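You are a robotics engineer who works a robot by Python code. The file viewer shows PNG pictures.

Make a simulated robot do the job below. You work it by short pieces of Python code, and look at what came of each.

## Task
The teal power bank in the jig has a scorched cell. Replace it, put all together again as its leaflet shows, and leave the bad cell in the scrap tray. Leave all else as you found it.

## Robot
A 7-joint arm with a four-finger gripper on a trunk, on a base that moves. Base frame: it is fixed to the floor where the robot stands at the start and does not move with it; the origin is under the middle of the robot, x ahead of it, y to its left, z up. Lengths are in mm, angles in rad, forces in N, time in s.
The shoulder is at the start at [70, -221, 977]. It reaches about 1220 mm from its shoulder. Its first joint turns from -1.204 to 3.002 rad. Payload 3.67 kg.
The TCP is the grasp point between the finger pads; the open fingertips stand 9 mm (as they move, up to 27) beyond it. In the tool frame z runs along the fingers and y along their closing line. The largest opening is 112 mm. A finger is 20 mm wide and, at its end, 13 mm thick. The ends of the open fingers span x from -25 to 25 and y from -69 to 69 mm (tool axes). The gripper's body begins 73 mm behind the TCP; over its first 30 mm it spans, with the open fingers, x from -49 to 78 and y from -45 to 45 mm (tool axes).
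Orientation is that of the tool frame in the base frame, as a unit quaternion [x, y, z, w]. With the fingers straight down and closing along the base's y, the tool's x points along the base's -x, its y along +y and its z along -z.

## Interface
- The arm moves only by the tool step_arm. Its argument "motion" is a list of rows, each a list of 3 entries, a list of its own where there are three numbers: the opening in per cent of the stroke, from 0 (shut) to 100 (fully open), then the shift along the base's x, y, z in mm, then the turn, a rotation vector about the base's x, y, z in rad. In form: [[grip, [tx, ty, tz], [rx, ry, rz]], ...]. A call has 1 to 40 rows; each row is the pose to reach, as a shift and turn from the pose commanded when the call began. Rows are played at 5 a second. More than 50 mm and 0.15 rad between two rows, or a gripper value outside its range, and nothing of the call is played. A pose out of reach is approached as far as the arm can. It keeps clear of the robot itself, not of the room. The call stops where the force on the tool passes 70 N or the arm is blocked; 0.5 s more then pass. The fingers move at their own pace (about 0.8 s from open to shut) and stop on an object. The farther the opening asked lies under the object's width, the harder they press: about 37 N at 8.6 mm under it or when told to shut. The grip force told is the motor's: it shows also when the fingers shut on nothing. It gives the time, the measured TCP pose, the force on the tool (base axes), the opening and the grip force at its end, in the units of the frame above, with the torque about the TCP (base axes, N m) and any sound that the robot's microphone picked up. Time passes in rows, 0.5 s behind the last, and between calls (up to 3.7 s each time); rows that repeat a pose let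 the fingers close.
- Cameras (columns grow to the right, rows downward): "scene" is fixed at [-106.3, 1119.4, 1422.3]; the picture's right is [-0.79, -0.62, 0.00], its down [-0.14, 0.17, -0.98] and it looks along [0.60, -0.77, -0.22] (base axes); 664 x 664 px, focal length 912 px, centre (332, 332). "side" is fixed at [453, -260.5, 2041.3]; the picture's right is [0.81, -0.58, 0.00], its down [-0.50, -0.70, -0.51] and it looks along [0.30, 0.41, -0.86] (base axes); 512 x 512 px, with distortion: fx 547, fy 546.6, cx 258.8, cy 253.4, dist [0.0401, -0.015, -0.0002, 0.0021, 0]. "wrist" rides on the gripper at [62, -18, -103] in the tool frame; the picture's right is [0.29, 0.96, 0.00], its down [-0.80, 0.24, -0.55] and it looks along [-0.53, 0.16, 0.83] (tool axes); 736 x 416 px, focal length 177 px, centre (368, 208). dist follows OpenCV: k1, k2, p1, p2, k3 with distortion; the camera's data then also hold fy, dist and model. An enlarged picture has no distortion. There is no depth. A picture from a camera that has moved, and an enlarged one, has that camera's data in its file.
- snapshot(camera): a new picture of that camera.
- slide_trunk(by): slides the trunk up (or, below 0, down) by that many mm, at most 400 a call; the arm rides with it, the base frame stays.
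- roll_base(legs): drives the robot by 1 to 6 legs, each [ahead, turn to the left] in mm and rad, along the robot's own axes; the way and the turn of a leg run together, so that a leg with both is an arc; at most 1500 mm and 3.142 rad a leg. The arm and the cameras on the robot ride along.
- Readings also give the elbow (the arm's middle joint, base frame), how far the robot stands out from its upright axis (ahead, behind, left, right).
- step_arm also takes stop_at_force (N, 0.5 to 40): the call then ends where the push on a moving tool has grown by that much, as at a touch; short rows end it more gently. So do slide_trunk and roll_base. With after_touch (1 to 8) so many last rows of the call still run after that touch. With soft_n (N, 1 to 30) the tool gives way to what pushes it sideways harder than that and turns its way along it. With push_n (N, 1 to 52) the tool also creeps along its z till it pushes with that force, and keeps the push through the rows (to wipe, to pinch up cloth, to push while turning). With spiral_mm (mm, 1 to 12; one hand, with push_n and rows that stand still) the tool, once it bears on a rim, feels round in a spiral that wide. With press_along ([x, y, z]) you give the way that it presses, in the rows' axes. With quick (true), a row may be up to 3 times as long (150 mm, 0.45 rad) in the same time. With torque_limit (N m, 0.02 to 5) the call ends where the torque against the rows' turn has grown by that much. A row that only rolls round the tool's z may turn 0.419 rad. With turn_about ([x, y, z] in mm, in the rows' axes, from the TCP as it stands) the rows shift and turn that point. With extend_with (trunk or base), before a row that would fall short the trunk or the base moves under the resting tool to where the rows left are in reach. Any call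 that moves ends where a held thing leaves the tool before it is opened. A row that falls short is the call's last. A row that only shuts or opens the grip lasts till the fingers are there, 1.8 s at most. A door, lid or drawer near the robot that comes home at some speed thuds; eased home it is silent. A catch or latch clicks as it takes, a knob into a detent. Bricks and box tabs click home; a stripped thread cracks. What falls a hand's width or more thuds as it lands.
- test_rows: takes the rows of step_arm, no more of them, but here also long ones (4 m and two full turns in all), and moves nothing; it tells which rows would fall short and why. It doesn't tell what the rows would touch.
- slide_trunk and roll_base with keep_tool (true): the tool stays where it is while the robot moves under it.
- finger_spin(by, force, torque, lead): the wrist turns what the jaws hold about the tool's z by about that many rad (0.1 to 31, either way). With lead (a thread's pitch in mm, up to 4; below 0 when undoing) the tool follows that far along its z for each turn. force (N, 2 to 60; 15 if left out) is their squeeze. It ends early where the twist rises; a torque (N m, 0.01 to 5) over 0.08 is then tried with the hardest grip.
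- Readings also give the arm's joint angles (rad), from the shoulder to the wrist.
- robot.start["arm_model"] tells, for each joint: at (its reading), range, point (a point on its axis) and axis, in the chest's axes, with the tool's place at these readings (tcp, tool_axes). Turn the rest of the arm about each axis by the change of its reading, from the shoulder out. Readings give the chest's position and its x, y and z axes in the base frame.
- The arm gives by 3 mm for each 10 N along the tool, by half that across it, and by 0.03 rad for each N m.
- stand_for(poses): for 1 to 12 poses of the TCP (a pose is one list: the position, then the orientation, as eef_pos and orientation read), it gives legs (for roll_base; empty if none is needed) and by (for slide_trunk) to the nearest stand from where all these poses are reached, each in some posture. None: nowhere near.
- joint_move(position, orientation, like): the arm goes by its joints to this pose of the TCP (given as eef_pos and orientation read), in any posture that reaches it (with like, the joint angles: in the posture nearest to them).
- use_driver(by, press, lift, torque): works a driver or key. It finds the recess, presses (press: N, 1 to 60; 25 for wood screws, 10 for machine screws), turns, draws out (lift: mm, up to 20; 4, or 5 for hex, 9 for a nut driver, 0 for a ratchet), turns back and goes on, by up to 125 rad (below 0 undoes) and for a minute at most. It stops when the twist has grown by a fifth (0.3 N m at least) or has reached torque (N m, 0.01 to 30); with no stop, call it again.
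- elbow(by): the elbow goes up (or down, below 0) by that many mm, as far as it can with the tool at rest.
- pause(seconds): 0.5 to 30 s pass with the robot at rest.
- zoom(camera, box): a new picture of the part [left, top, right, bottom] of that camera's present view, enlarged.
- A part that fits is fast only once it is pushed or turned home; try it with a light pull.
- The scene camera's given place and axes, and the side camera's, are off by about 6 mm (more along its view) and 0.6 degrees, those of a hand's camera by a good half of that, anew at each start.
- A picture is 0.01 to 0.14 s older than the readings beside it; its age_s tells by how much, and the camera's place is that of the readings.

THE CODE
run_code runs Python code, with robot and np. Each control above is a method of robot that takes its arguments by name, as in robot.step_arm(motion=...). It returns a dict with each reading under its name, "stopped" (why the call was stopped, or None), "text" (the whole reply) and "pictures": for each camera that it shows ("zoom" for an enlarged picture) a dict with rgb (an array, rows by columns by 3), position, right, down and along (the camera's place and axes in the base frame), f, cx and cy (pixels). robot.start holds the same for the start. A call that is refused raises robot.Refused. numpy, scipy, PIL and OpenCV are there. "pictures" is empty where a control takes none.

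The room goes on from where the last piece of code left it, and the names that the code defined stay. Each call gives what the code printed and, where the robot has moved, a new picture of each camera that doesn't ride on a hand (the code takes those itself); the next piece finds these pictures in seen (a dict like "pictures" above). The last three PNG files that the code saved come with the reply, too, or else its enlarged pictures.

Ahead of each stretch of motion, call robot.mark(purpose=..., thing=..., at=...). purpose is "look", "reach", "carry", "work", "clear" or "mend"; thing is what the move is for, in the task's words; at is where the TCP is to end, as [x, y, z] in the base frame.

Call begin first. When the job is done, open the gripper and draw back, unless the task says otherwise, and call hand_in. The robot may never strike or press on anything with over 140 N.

Request:
begin()

```text
The code runs in /workdir/runs/start0.
clock: 0.0
eef_pos: [407.8, 168.2, 1085.5]
orientation: [0.0, 1.0, 0.0, -0.001]
contact_force: [0.5, -0.1, -0.4]
ft_torque: [0.01, 0.01, -0.02]
opening: 112.1
gripper_force: 0.1
joint angles: [2.264, 0.241, 1.649, 1.977, 2.285, 1.52, -1.395]
elbow: [466.9, -308.6, 1309.4]
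trunk travel left (down, up): [-425.0, 415.0]
robot x, y, heading: [-0.4, -1.5, 0.004]
stands out: [553.0, 280.0, 300.0, 382.0]
chest position: [0.7, -0.1, 977.1]
chest axes: [[1.0, 0.0, -0.0002], [0.0, 1.0, 0.0002], [0.0002, -0.0002, 1.0]]
at 0 s; pictures: scene, side
```

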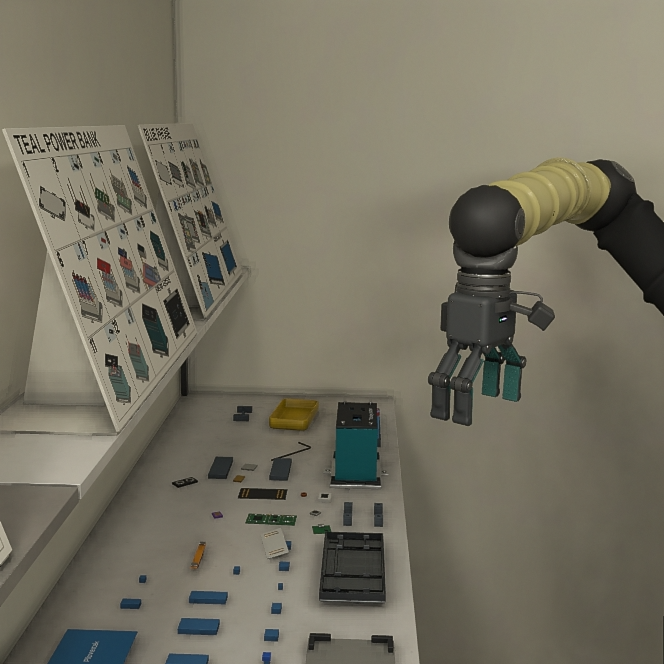

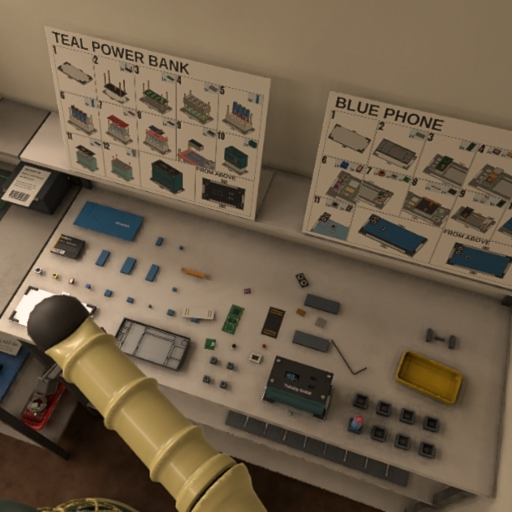

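```python
from PIL import Image
import cv2
print(robot.start.keys())
print(robot.start['arm_model'])
def save(p,name):
    Image.fromarray(p['rgb']).save(name)
r=robot.zoom(camera='side',box=[40,20,280,230]); p=r['pictures']['zoom']; save(p,'a.png'); print(p['rgb'].shape,{k:v for k,v in p.items() if k!='rgb'})
r=robot.zoom(camera='side',box=[240,280,480,480]); p=r['pictures']['zoom']; save(p,'b.png')
r=robot.zoom(camera='scene',box=[0,120,220,440]); p=r['pictures']['zoom']; save(p,'c.png')
print(r['text'])
```

```text
dict_keys(['stopped', 'text', 'clock', 'eef_pos', 'orientation', 'contact_force', 'ft_torque', 'opening', 'gripper_force', 'joint angles', 'elbow', 'trunk travel left (down, up)', 'robot x, y, heading', 'stands out', 'chest position', 'chest axes', 'pictures', 'arm_model'])
{'at': [2.26299, 0.24068, 1.65003, 1.97763, 2.28376, 1.52088, -1.39539], 'range': [[-1.15192, 2.96706], [-0.40143, 2.56563], [-2.56563, 2.56563], [0.03491, 2.51327], [-2.86234, 2.86234], [-2.00713, 2.00713], [-3.00197, 3.00197]], 'point': [[69.8, -136.0, 0.1], [69.8, -221.3, 0.1], [186.5, -258.5, 96.9], [463.4, -309.8, 330.3], [463.7, -152.7, 346.5], [406.8, 168.2, 330.1], [406.8, 168.2, 275.1]], 'axis': [[0.0, -1.0, 0.0002], [0.6383, -0.0001, -0.7698], [0.7476, -0.2383, 0.62], [-0.6509, -0.0768, 0.7553], [-0.1743, 0.9834, -0.0502], [-0.9847, -0.1745, -0.0002], [0.0003, -0.0003, -1.0]], 'slides': [False, False, False, False, False, False, False], 'tcp': [406.8, 168.2, 108.6], 'tool_axes': [[-1.0, 0.0, -0.0003], [0.0, 1.0, -0.0003], [0.0003, -0.0003, -1.0]]}
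(512, 512, 3) {'position': array([ 453. , -260.5, 2041.3]), 'right': array([ 0.8114, -0.5845,  0.    ]), 'down': array([-0.5026, -0.6976, -0.5106]), 'along': array([ 0.2985,  0.4143, -0.8598]), 'f': 1170.6, 'cx': 466.5, 'cy': 529.0, 'age_s': 0.103}
2.07 times; it has an f, cx and cy of its own
at 0 s; pictures: a.png, b.png, c.png
```

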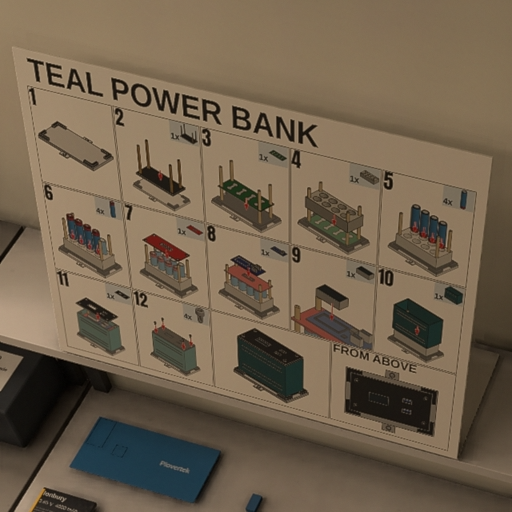

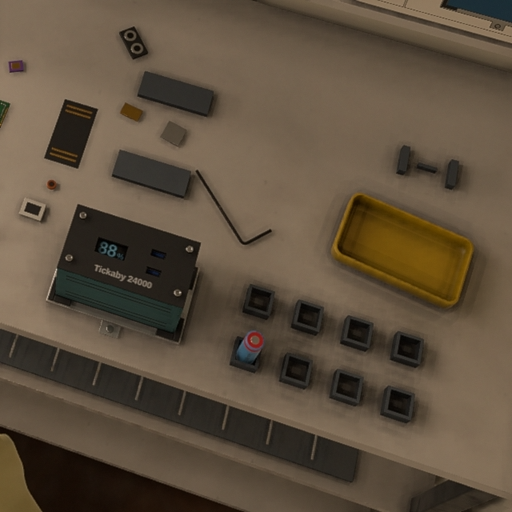

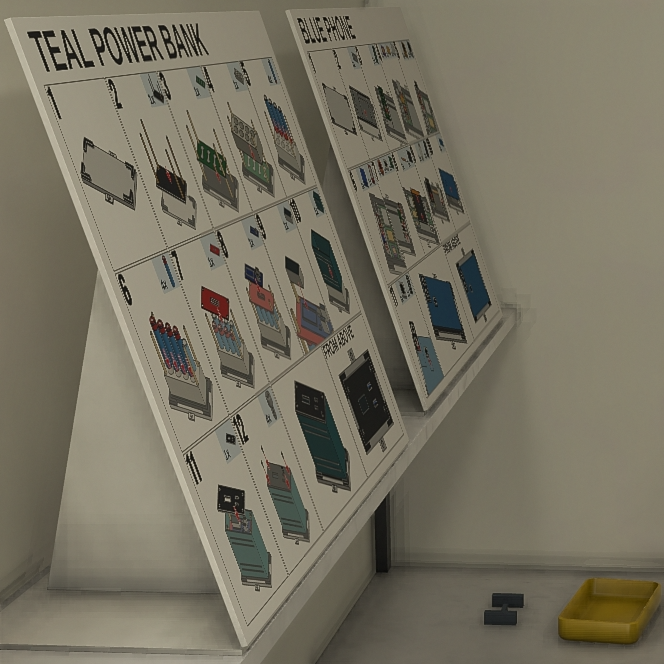

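```python
def Z(cam,box):
    return robot.zoom(camera=cam,box=[float(b) for b in box])['pictures']['zoom']
def mont(imgs,cols,name,sz=None):
    ims=[(i['rgb'] if isinstance(i,dict) else i) for i in imgs]
    if sz: ims=[cv2.resize(i,(sz,int(sz*i.shape[0]/i.shape[1])),interpolation=cv2.INTER_CUBIC) for i in ims]
    h=max(i.shape[0] for i in ims); w=max(i.shape[1] for i in ims)
    rows=(len(ims)+cols-1)//cols
    M=np.zeros((rows*h,cols*w,3),np.uint8)
    for k,i in enumerate(ims):
        M[(k//cols)*h:(k//cols)*h+i.shape[0],(k%cols)*w:(k%cols)*w+i.shape[1]]=i
    Image.fromarray(M).save(name)
def cb(x,y,s): return [x-s/2,y-s/2,x+s/2,y+s/2]
c=[(76,75),(116,87),(156,96),(197,104),(239,114),(80,118),(117,126),(154,136),(195,146),(237,157),(84,157),(122,167),(167,177),(224,190)]
ims=[Z('side',cb(x,y,56)) for x,y in c]
mont(ims[:6],3,'a.png');mont(ims[6:12],3,'b.png');mont(ims[12:],2,'c.png')
```

```text
at 0 s; pictures: a.png, b.png, c.png
```

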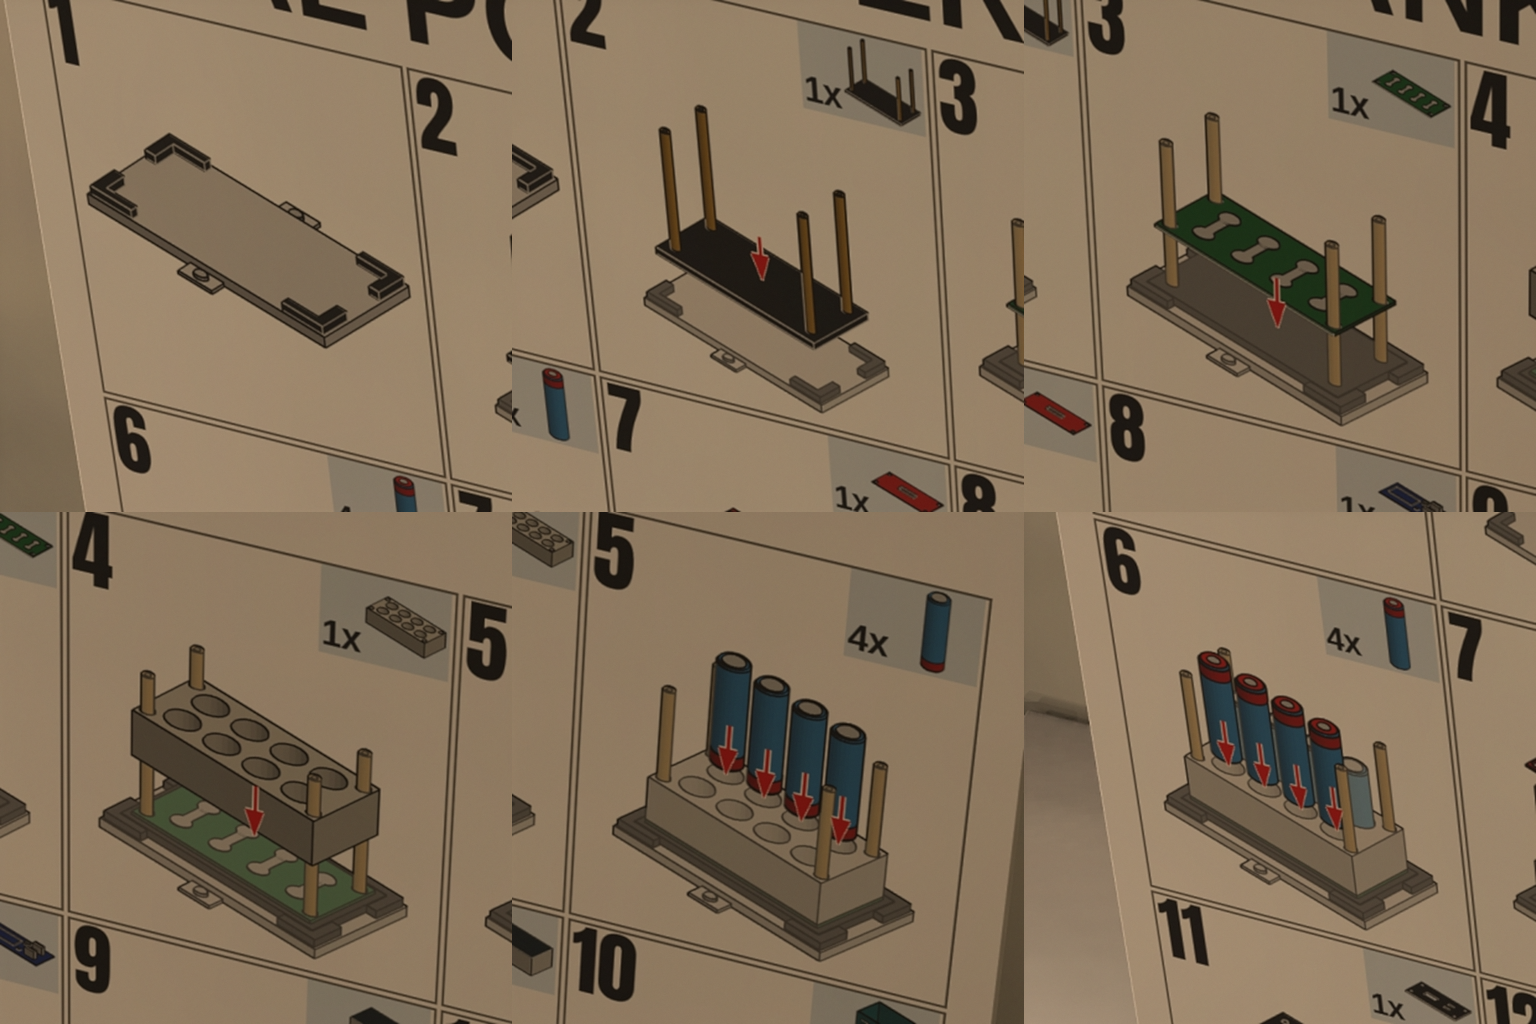

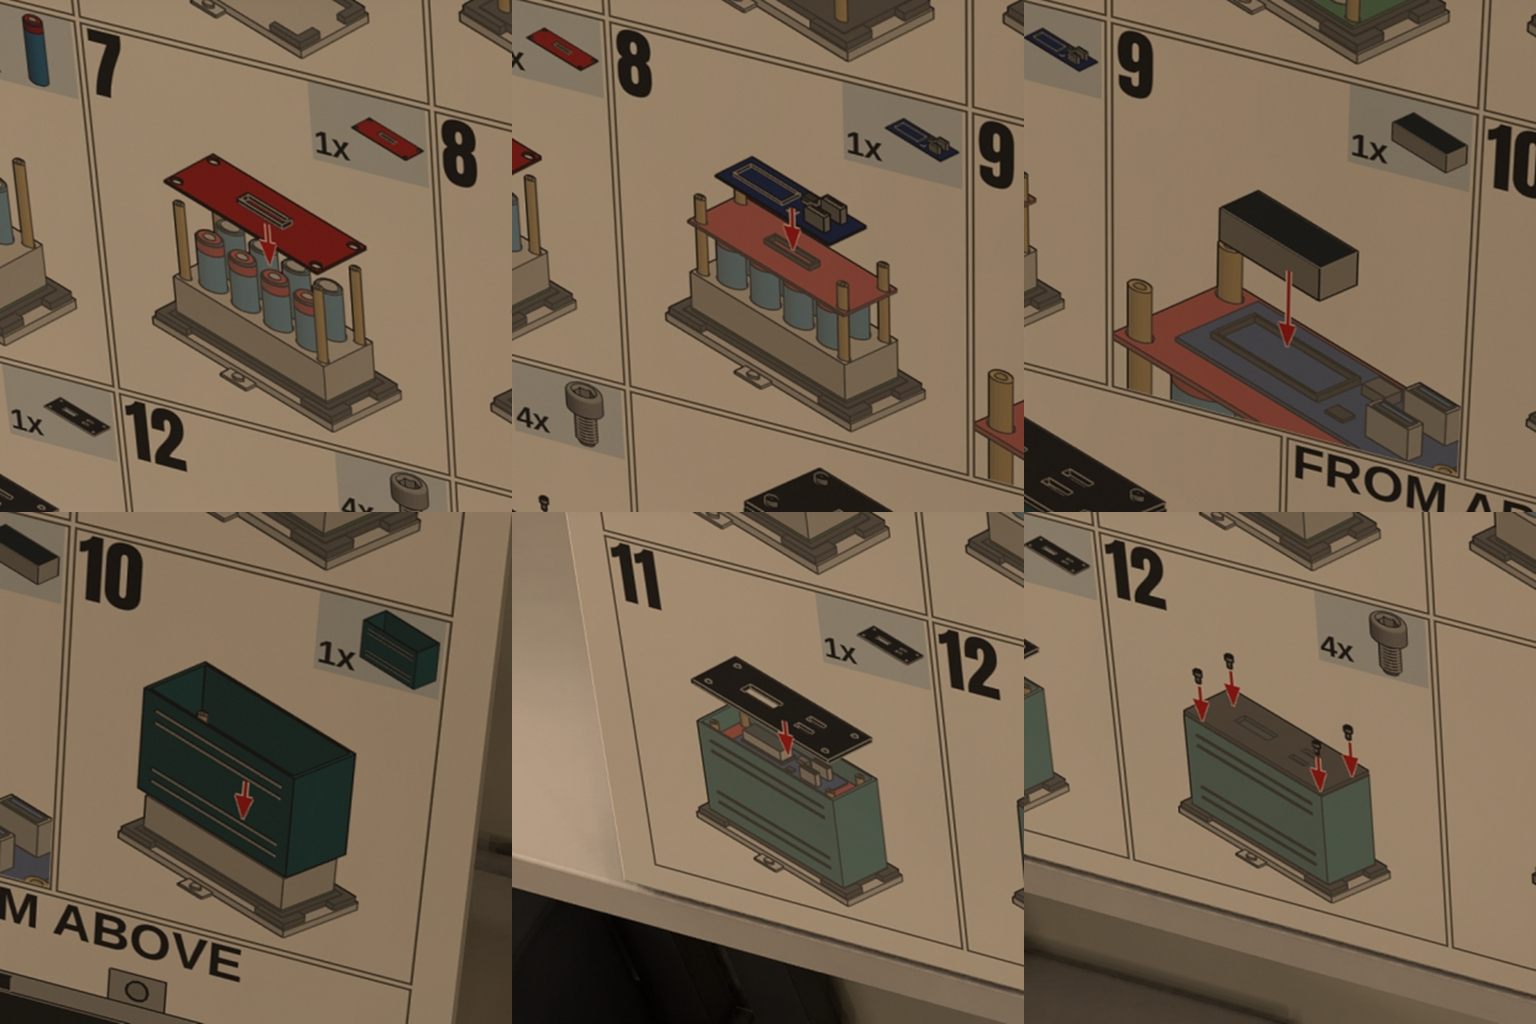

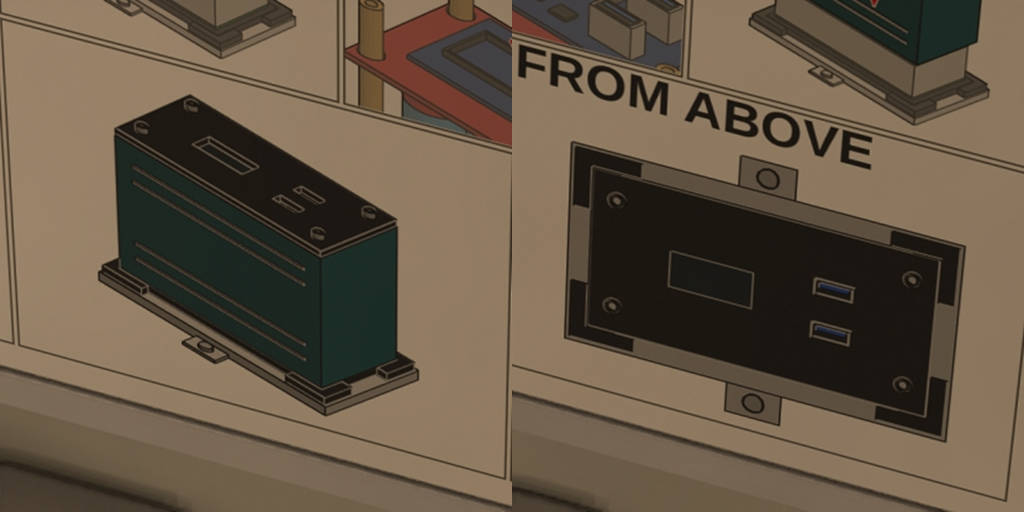

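```python
ims=[Z('side',b) for b in [cb(298,385,90),cb(395,425,100),cb(345,355,70),cb(435,360,90),cb(305,315,90),cb(225,350,90)]]
mont(ims,3,'a.png')
ims=[Z('scene',b) for b in [cb(356,445,111),cb(290,430,111),cb(250,480,111),cb(350,520,111)]]
mont(ims,2,'b.png')
ims=[Z('side',b) for b in [[0,180,260,440],[200,380,460,512]]]
mont(ims,2,'c.png',800)
```

```text
at 0 s; pictures: a.png, b.png, c.png
```

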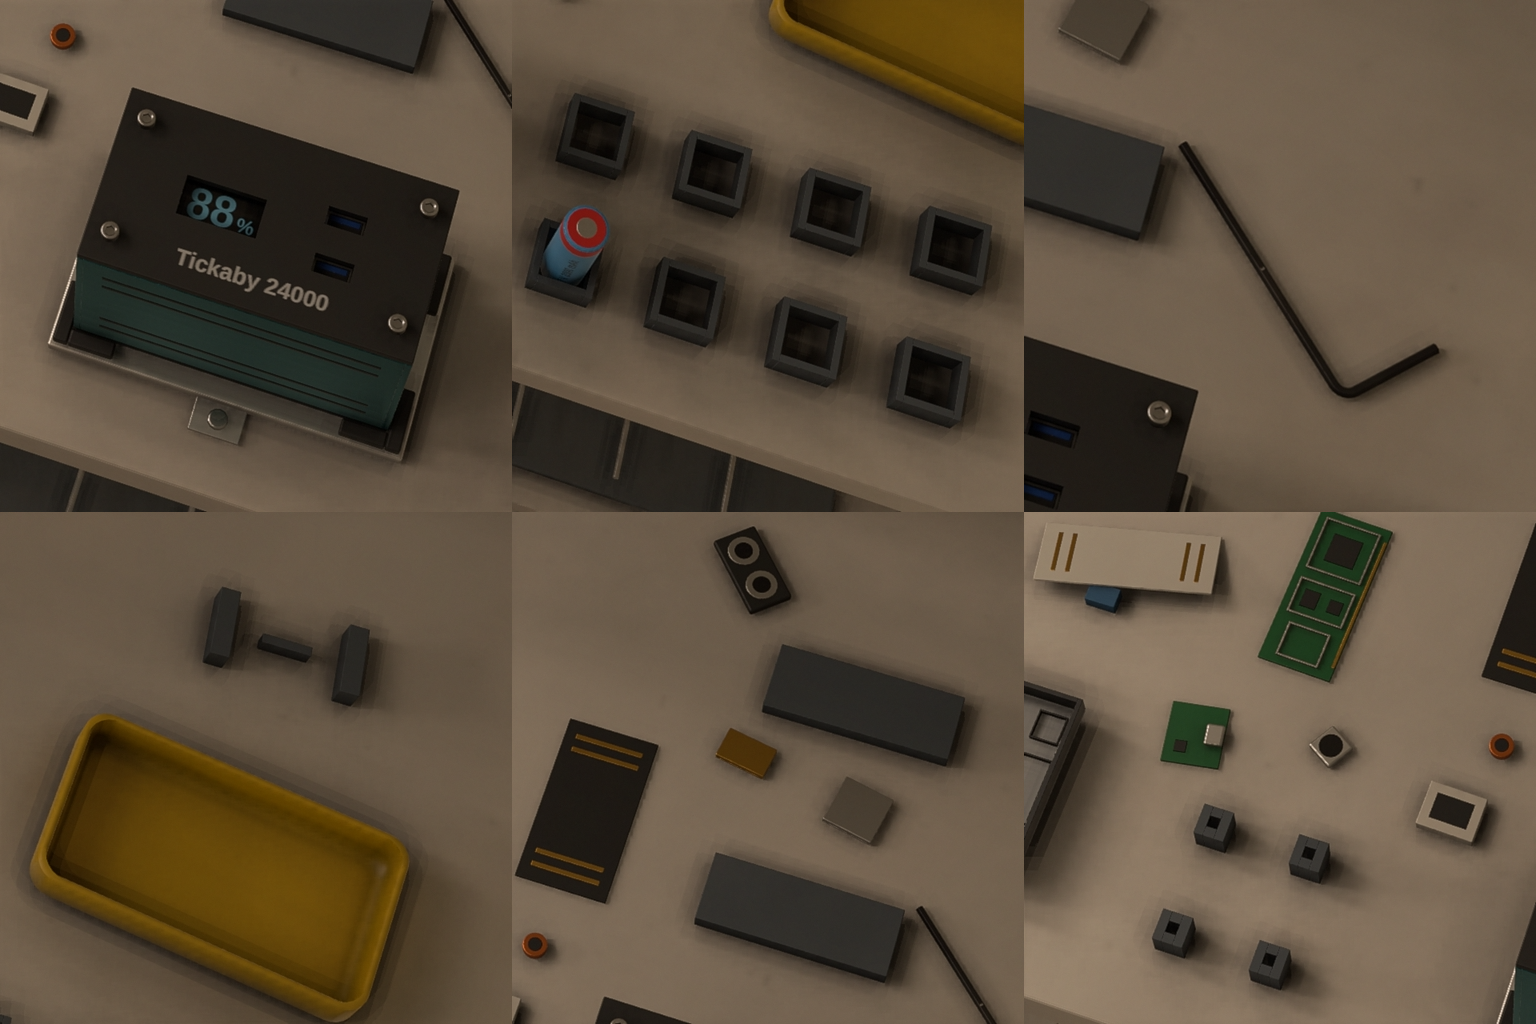

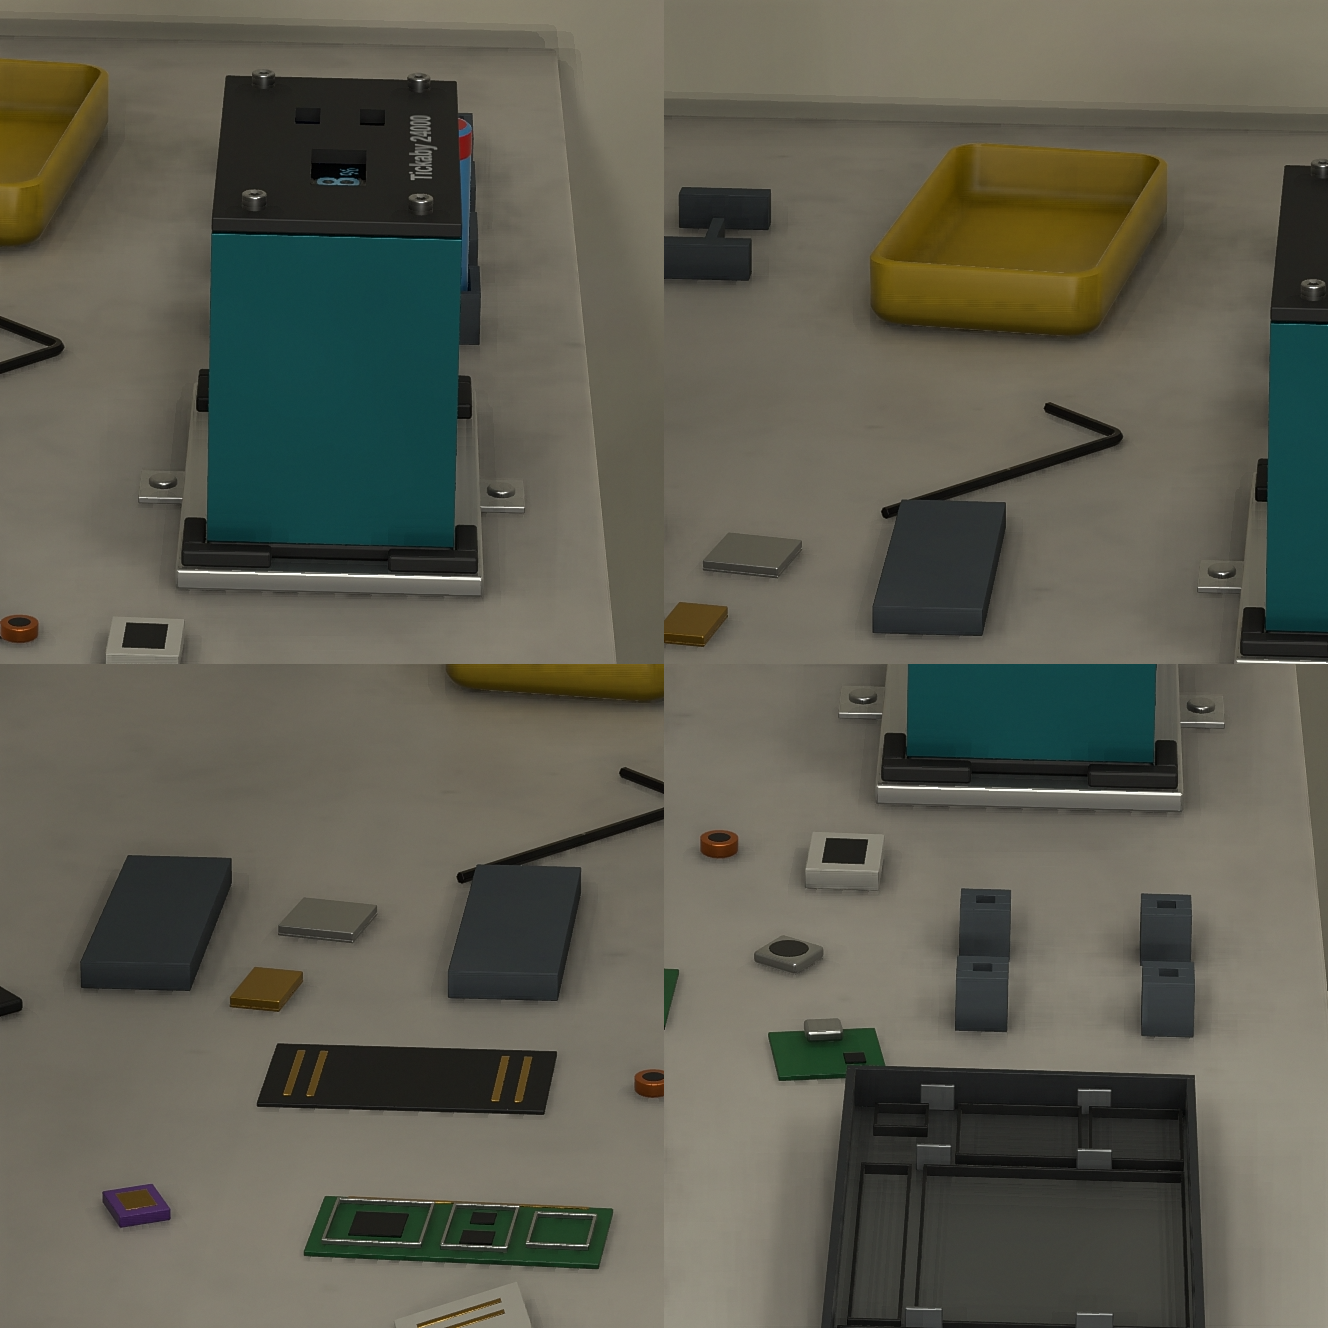

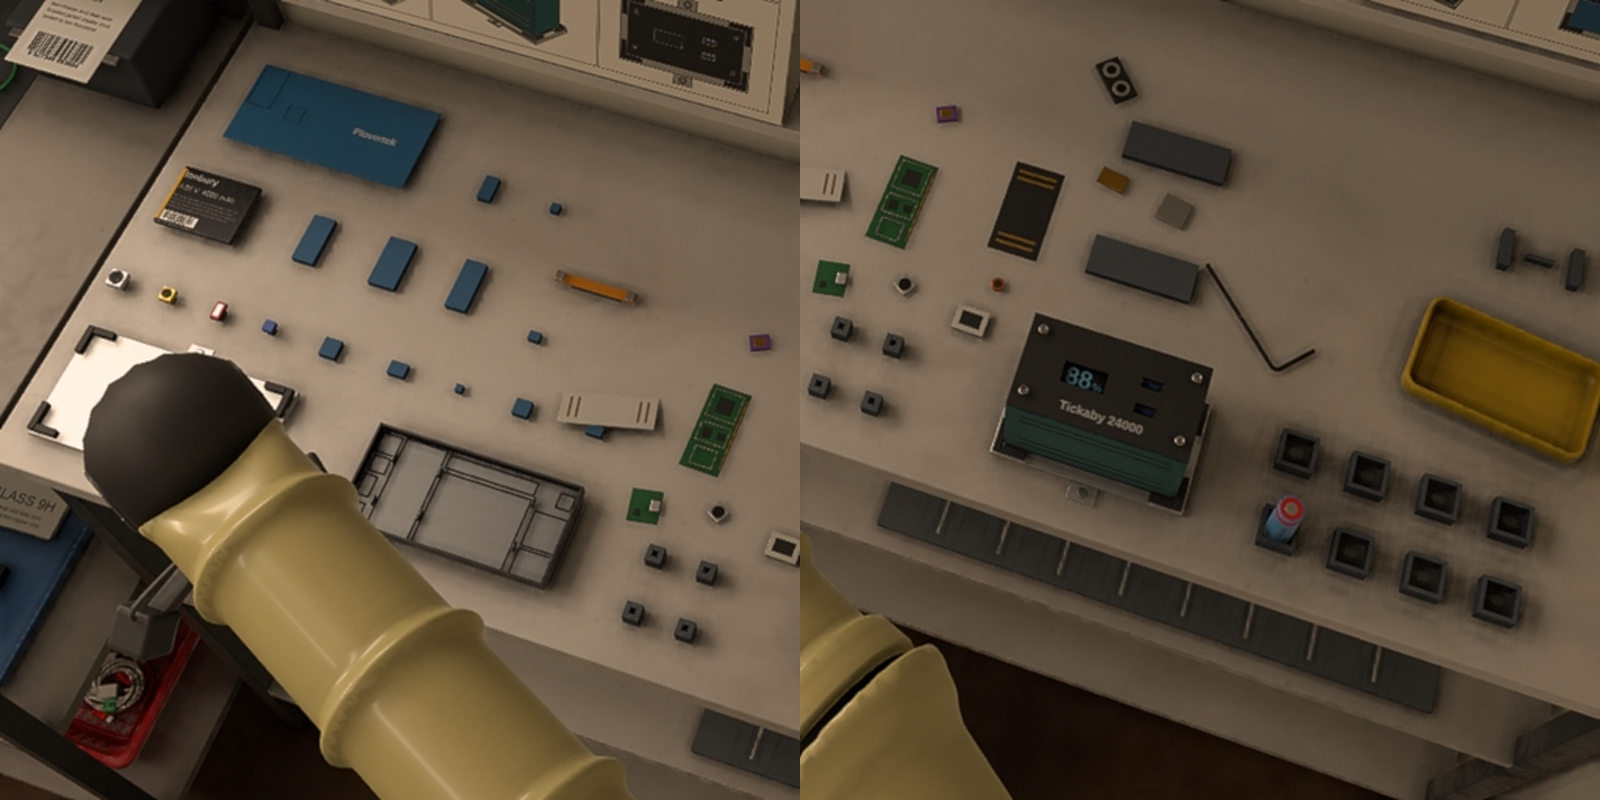

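```python
def ray(p,u,v):
    d=np.array(p['right'])*(u-p['cx'])/p['f']+np.array(p['down'])*(v-p['cy'])/p.get('fy',p['f'])+np.array(p['along'])
    return np.array(p['position'],float),d/np.linalg.norm(d)
def tri(*rays):
    A=np.zeros((3,3));b=np.zeros(3)
    for o,d in rays:
        M=np.eye(3)-np.outer(d,d);A+=M;b+=M@o
    x=np.linalg.solve(A,b)
    return x,[float(np.linalg.norm((np.eye(3)-np.outer(d,d))@(x-o))) for o,d in rays]
def onz(p,u,v,z):
    o,d=ray(p,u,v);return o+d*(z-o[2])/d[2]
def proj(p,X):
    d=np.array(X,float)-p['position'];z=d@p['along']
    return np.array([p['cx']+p['f']*(d@p['right'])/z,p['cy']+p.get('fy',p['f'])*(d@p['down'])/z])
np.set_printoptions(precision=2,suppress=True,linewidth=160)
S1=Z('side',cb(298,385,90)); C1=Z('scene',cb(356,445,111))
S2=Z('side',cb(345,355,70)); C2=Z('scene',cb(290,430,111))
S3=Z('side',cb(225,350,90)); C3=Z('scene',cb(350,520,111))
pairs={'sFL':((147,117),(254,196)),'sNL':((110,229),(421,200)),'sFR':((429,207),(263,75)),'sNR':((397,322),(419,79)),
'lidFL':((132,88),(214,218)),'lidNL':((78,257),(461,224)),'lidFR':((459,190),(226,76)),'lidNR':((414,363),(457,82)),'bolt':((217,418),(501,489)),'jigNL':((49,343),(481,579))}
for k,(a,b) in pairs.items():
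    print(k,*tri(ray(S1,*a),ray(C1,*b)))
print('keytip',*tri(ray(S2,160,145),ray(C2,886-664,512)))
print('keyshort',*tri(ray(S2,413,348),ray(C2,1048-664,407)))
print('keybend',*tri(ray(S2,323,393),ray(C2,1119-664,436)))
for a,b in [((190,822-512),(982-664,967-664)),((285,853-512),(985-664,899-664)),((149,928-512),(1167-664,972-664)),((245,959-512),(1166-664,904-664))]:
    print('stand',*tri(ray(S3,*a),ray(C3,*b)))
r=robot.snapshot(camera='wrist');save(r['pictures']['wrist'],'a.png');print({k:v for k,v in r['pictures']['wrist'].items() if k!='rgb'})
```

```text
sFL [717.57  31.6  966.94] [8.218745914432368, 8.218745914432358]
sNL [682.19   6.02 966.75] [8.009143217173914, 8.009143217174104]
sFR [778.99 -53.3  967.65] [8.718093448612416, 8.718093448612542]
sNR [743.66 -78.8  967.4 ] [8.37979202543169, 8.379792025431778]
lidFL [720.63  44.56 963.58] [8.348375564925718, 8.348375564925812]
lidNL [668.52   5.83 962.78] [8.755172208812688, 8.755172208812555]
lidFR [792.64 -54.06 964.48] [8.817243492412297, 8.817243492412247]
lidNR [740.39 -92.76 963.8 ] [8.424082903731462, 8.424082903731291]
bolt [693.45 -50.63 866.14] [9.031406039328381, 9.03140603932839]
jigNL [658.59   8.54 867.67] [8.926561319413329, 8.926561319413336]
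keytip [870.75  28.4  866.34] [9.780763799251112, 9.78076379925131]
keyshort [891.3  -67.32 866.54] [9.913572408155515, 9.913572408155492]
keybend [859.77 -62.16 866.14] [9.641178769470532, 9.641178769470747]
stand [623.   142.69 875.69] [8.520533996990695, 8.520533996990707]
stand [646.22 110.58 875.97] [8.729700115364649, 8.729700115364972]
stand [587.08 116.36 875.29] [8.634491007602247, 8.634491007602335]
stand [610.09  84.51 875.76] [8.528555631509562, 8.528555631509754]
{'position': array([ 347.2,  148.8, 1187.2]), 'right': array([-0.29,  0.96, -0.  ]), 'down': array([0.8 , 0.24, 0.55]), 'along': array([ 0.53,  0.16, -0.83]), 'f': 177.3, 'cx': 368.0, 'cy': 208.0, 'age_s': 0.121}
at 0 s; pictures: a.png
```

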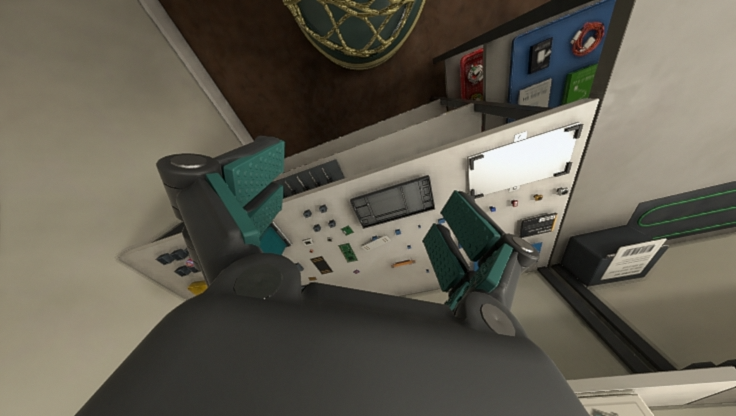

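```python
G1=Z('scene',cb(485,375,130)); G2=Z('scene',cb(495,320,220))
mont([G1,G2],2,'a.png')
W=Z('wrist',[140,100,560,340]); save(W,'b.png'); print(W['rgb'].shape,W['f'])
print(proj(G1,robot.start['eef_pos']))
W=Z('wrist',[290,160,450,280]); save(W,'c.png'); print(W['rgb'].shape,W['f'])
```

```text
(416, 736, 3) 307.3
[320.61 507.8 ]
(416, 736, 3) 614.5
at 0 s; pictures: a.png, b.png, c.png
```

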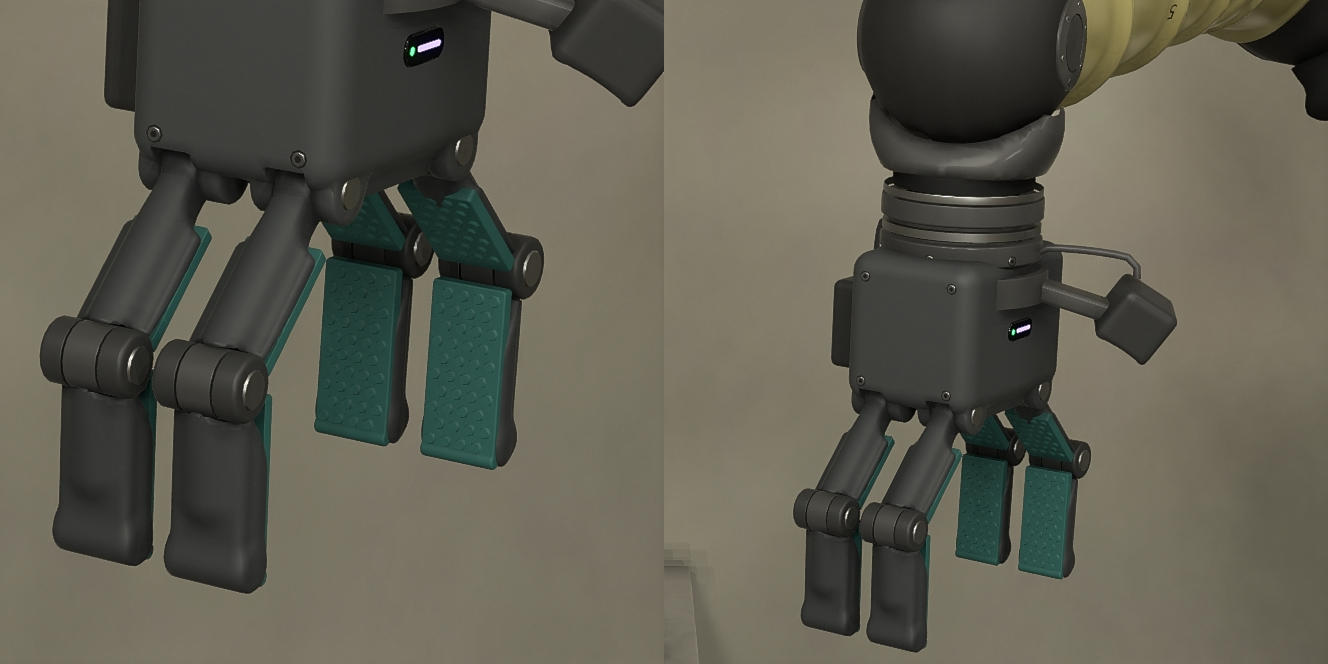

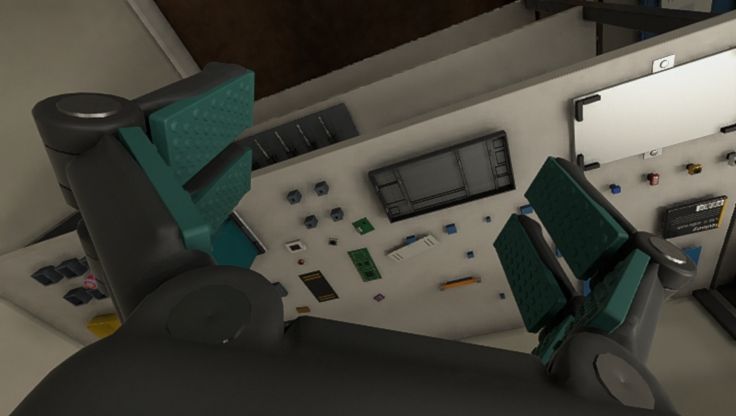

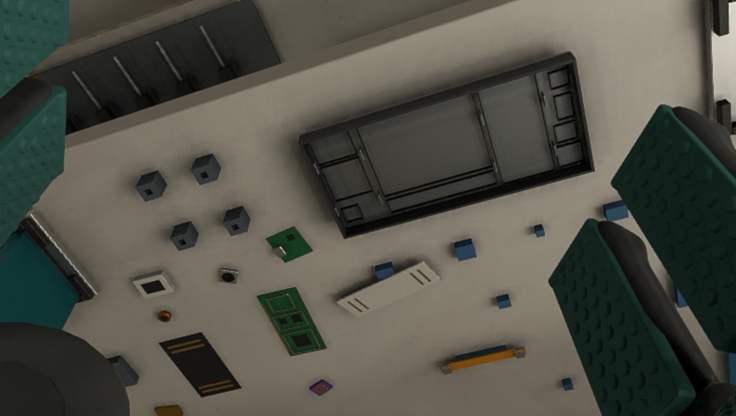

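```python
from scipy.spatial.transform import Rotation as Rot
from scipy.optimize import least_squares
def RT(r): return np.array(r['eef_pos'],float),Rot.from_quat(r['orientation']).as_matrix()
t0,R0=RT(robot.start)
def draw(p,pts,name=None,scale=1,col=(255,0,0),im=None,rad=2):
    if im is None: im=cv2.resize(p['rgb'],None,fx=scale,fy=scale,interpolation=cv2.INTER_CUBIC)
    for X in pts:
        q=(proj(p,X))*scale
        cv2.circle(im,(int(round(q[0]*16-8)),int(round(q[1]*16-8))),rad*16,col,1,cv2.LINE_AA,4)
    if name: Image.fromarray(im).save(name)
    return im
pts=[t0+R0@np.array([x,y,9]) for x in(-25,-5,5,25) for y in(-56,56)]
draw(G1,pts,'a.png',2)
Wa=Z('wrist',[200,120,323,190]);Wb=Z('wrist',[390,180,530,290])
mont([draw(Wa,pts,None,1.5),draw(Wb,pts,None,1.5)],1,'b.png')
print({k:v for k,v in Wa.items() if k!='rgb'})
print(R0.T@(Wa['position']-t0),[ (R0.T@Wa[k]).tolist() for k in('right','down','along')])
print(robot.start['eef_pos'],robot.start['orientation'],robot.start['ft_torque'],robot.start['contact_force'])
print(r.keys())
```

```text
{'position': array([ 347.2,  148.8, 1187.2]), 'right': array([-0.29,  0.96, -0.  ]), 'down': array([0.8 , 0.24, 0.55]), 'along': array([ 0.53,  0.16, -0.83]), 'f': 1053.5, 'cx': 1000.9, 'cy': 523.0, 'age_s': 0.121}
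[  60.8   -19.4  -101.58] [[0.28839922320077677, 0.9575, 0.0006767992232007767], [-0.7958902071097929, 0.2401, -0.5556928902071098], [-0.5322637371362627, 0.1598, 0.8313371362628637]]
[407.8, 168.2, 1085.5] [0.0, 1.0, 0.0, -0.001] [0.01, 0.01, -0.02] [0.5, -0.1, -0.4]
dict_keys(['stopped', 'text', 'taken', 'pictures'])
at 0 s; pictures: a.png, b.png
```

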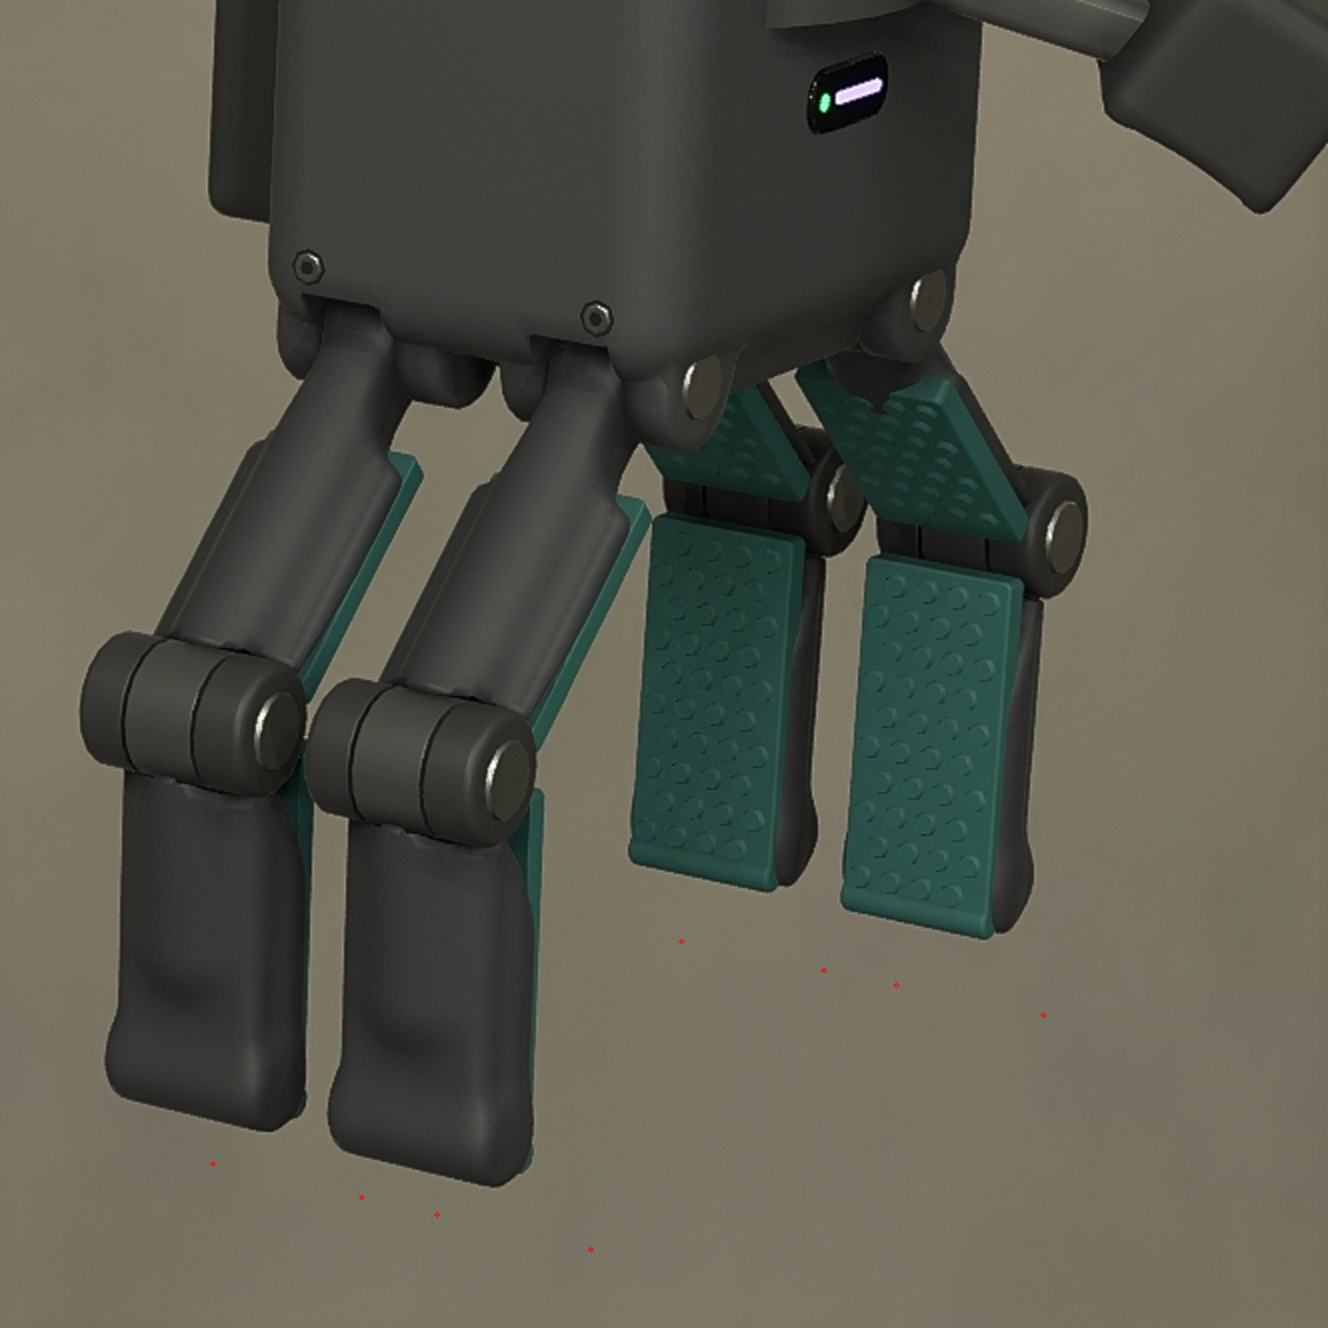

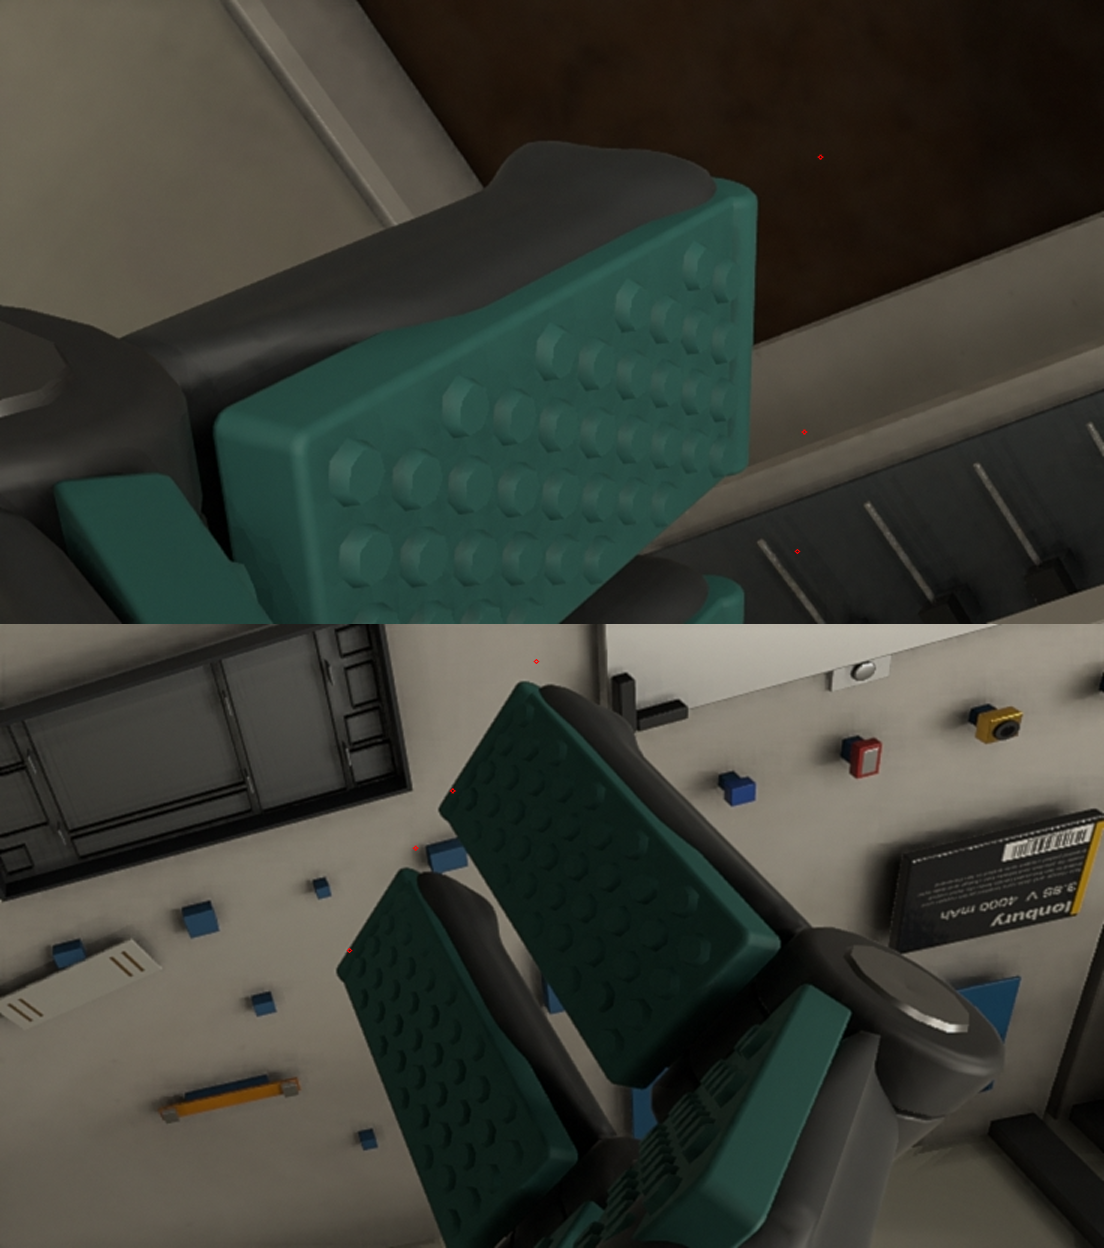

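```python
from scipy.spatial.transform import Slerp
from scipy.ndimage import gaussian_filter1d
LAST=dict(robot.start); GRIP=100.0; LOG=[]
def Rz(a): return Rot.from_rotvec([0,0,a]).as_matrix()
RD=np.diag([-1.,1,-1])
def Ry_(yaw): return Rz(yaw)@RD
def yaw_of(R): return np.arctan2(-R[0,1],R[1,1])
def pct(mm): return float(np.clip(mm/1.12,0,100))
def show(r):
    t,R=RT(r)
    print('t',r['clock'],'pos',t,'yaw %.3f'%yaw_of(R),'z',np.round(R[:,2]*1000,0),'F',r['contact_force'],'T',r['ft_torque'],'open',r['opening'],'gf',r['gripper_force'],'j7',r['joint angles'][6],'STOP:' if r['stopped'] else '',r['stopped'] or '', [ (k,r[k]) for k in r if 'sound' in k])
def step(rows,quiet=False,**kw):
    global LAST,GRIP
    rows=[[float(g),[float(x) for x in t],[float(x) for x in w]] for g,t,w in rows]
    r=robot.step_arm(motion=rows,**kw); LAST=r; GRIP=rows[-1][0]; LOG.append({k:v for k,v in r.items() if k!='pictures'})
    if not quiet: show(r)
    return r
def plan(wps,v=36,w=0.13,blend=25,base=None,ramp=3):
    t,R=base if base else RT(LAST)
    P=[t];Q=[R];G=[GRIP]
    for p,Rr,g in wps:
        P.append(np.array(p,float) if p is not None else P[-1]);Q.append(Rr if Rr is not None else Q[-1]);G.append(pct(g) if g is not None else G[-1])
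    D=[]
    for i in range(len(P)-1):
        L=max(np.linalg.norm(P[i+1]-P[i]),np.linalg.norm(Rot.from_matrix(Q[i+1]@Q[i].T).as_rotvec())*v/w,0.5)
        n=max(2,int(L*2)); rv=Rot.from_matrix(Q[i+1]@Q[i].T).as_rotvec()
        for s in np.arange(n)/n:
            q=(Rot.from_rotvec(rv*s)*Rot.from_matrix(Q[i]@R.T)).as_quat()
            if D and q@D[-1][3:7]<0:q=-q
            D.append(np.r_[P[i]+(P[i+1]-P[i])*s-t,q,G[i]+(G[i+1]-G[i])*s])
    q=Rot.from_matrix(Q[-1]@R.T).as_quat()
    if q@D[-1][3:7]<0:q=-q
    D.append(np.r_[P[-1]-t,q,G[-1]]);D=np.array(D)
    if len(P)>2 and blend>0:
        k=int(blend*4);D=gaussian_filter1d(np.vstack([[D[0]]*k,D,[D[-1]]*k]),blend*0.8,axis=0,mode='nearest',truncate=3)
    rq=Rot.from_quat(D[:,3:7])
    ds=np.maximum(np.linalg.norm(np.diff(D[:,:3],axis=0),axis=1)/v,(rq[1:]*rq[:-1].inv()).magnitude()/w)+1e-7
    S=np.r_[0,np.cumsum(ds)];n=int(np.ceil(S[-1]))+min(ramp,int(np.ceil(S[-1])))
    rr=max(1,min(ramp,n//2));vel=np.array([min(1,(i+1)/(rr+1),(n-i)/(rr+1)) for i in range(n)]);ss=np.cumsum(vel)/vel.sum()*S[-1]
    rows=[]
    for s in ss:
        d=np.array([np.interp(s,S,D[:,j]) for j in range(8)])
        rows.append([float(np.clip(d[7],0,100)),d[:3].tolist(),Rot.from_quat(d[3:7]).as_rotvec().tolist()])
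    rows[-1][0]=G[-1]
    return rows
def go(wps,v=36,w=0.13,blend=25,ramp=3,**kw):
    rows=plan(wps,v,w,blend,ramp=ramp); assert len(rows)<=40,len(rows)
    return step(rows,**kw)
YB=np.arctan2(-0.810,0.586)
U=np.array([np.cos(YB),np.sin(YB),0]);V=np.array([-np.sin(YB),np.cos(YB),0]);Zv=np.array([0,0,1.])
tgt=np.array([682,6,1040.])+15*U
rows=plan([(tgt,Ry_(YB),24)])
print(len(rows),robot.test_rows(motion=rows)['text'])
W0=[Z('wrist',b) for b in ([290,160,413,230],[290,215,413,285],[460,110,600,240])]
W00=(Wa,Wb)
robot.mark(purpose='reach',thing='near-left lid screw',at=tgt.tolist())
r=step(rows);print(r['text'])
p=robot.snapshot(camera='wrist')['pictures']['wrist'];save(p,'a.png')
t,R=RT(r);print(R.T@(p['position']-t),[ (R.T@p[k]).tolist() for k in('right','down','along')])
```

```text
13 every row is in reach
t 3.4 pos [ 689.7   -7.9 1040.1] yaw -0.947 z [    1.    -3. -1000.] F [-0.3, 0.4, -0.1] T [0.0, 0.04, 0.0] open 23.5 gf 0.0 j7 -1.056   []
clock: 3.4
eef_pos: [689.7, -7.9, 1040.1]
orientation: [0.456, 0.89, -0.001, 0.001]
contact_force: [-0.3, 0.4, -0.1]
ft_torque: [0.0, 0.04, 0.0]
opening: 23.5
gripper_force: 0.0
joint angles: [2.208, 0.478, 1.297, 1.702, 2.126, 1.55, -1.056]
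elbow: [460.2, -429.4, 1255.0]
joints allow a turn about the tool's z of: [4.538, -2.094]
trunk travel left (down, up): [-425.0, 415.0]
robot x, y, heading: [-0.4, -1.5, 0.004]
stands out: [744.0, 280.0, 300.0, 517.0]
chest position: [0.7, -0.3, 977.1]
chest axes: [[1.0, -0.0001, -0.0002], [0.0001, 1.0, 0.0004], [0.0002, -0.0004, 1.0]]
[  61.19  -17.7  -101.35] [[0.2885965779300386, 0.9574078119031477, 0.00019212989906383548], [-0.7962755801279551, 0.24018201948325962, -0.5551671982464667], [-0.5316101052160018, 0.1600962959407542, 0.8317954087744666]]
at 3 s; pictures: scene, side, a.png
```

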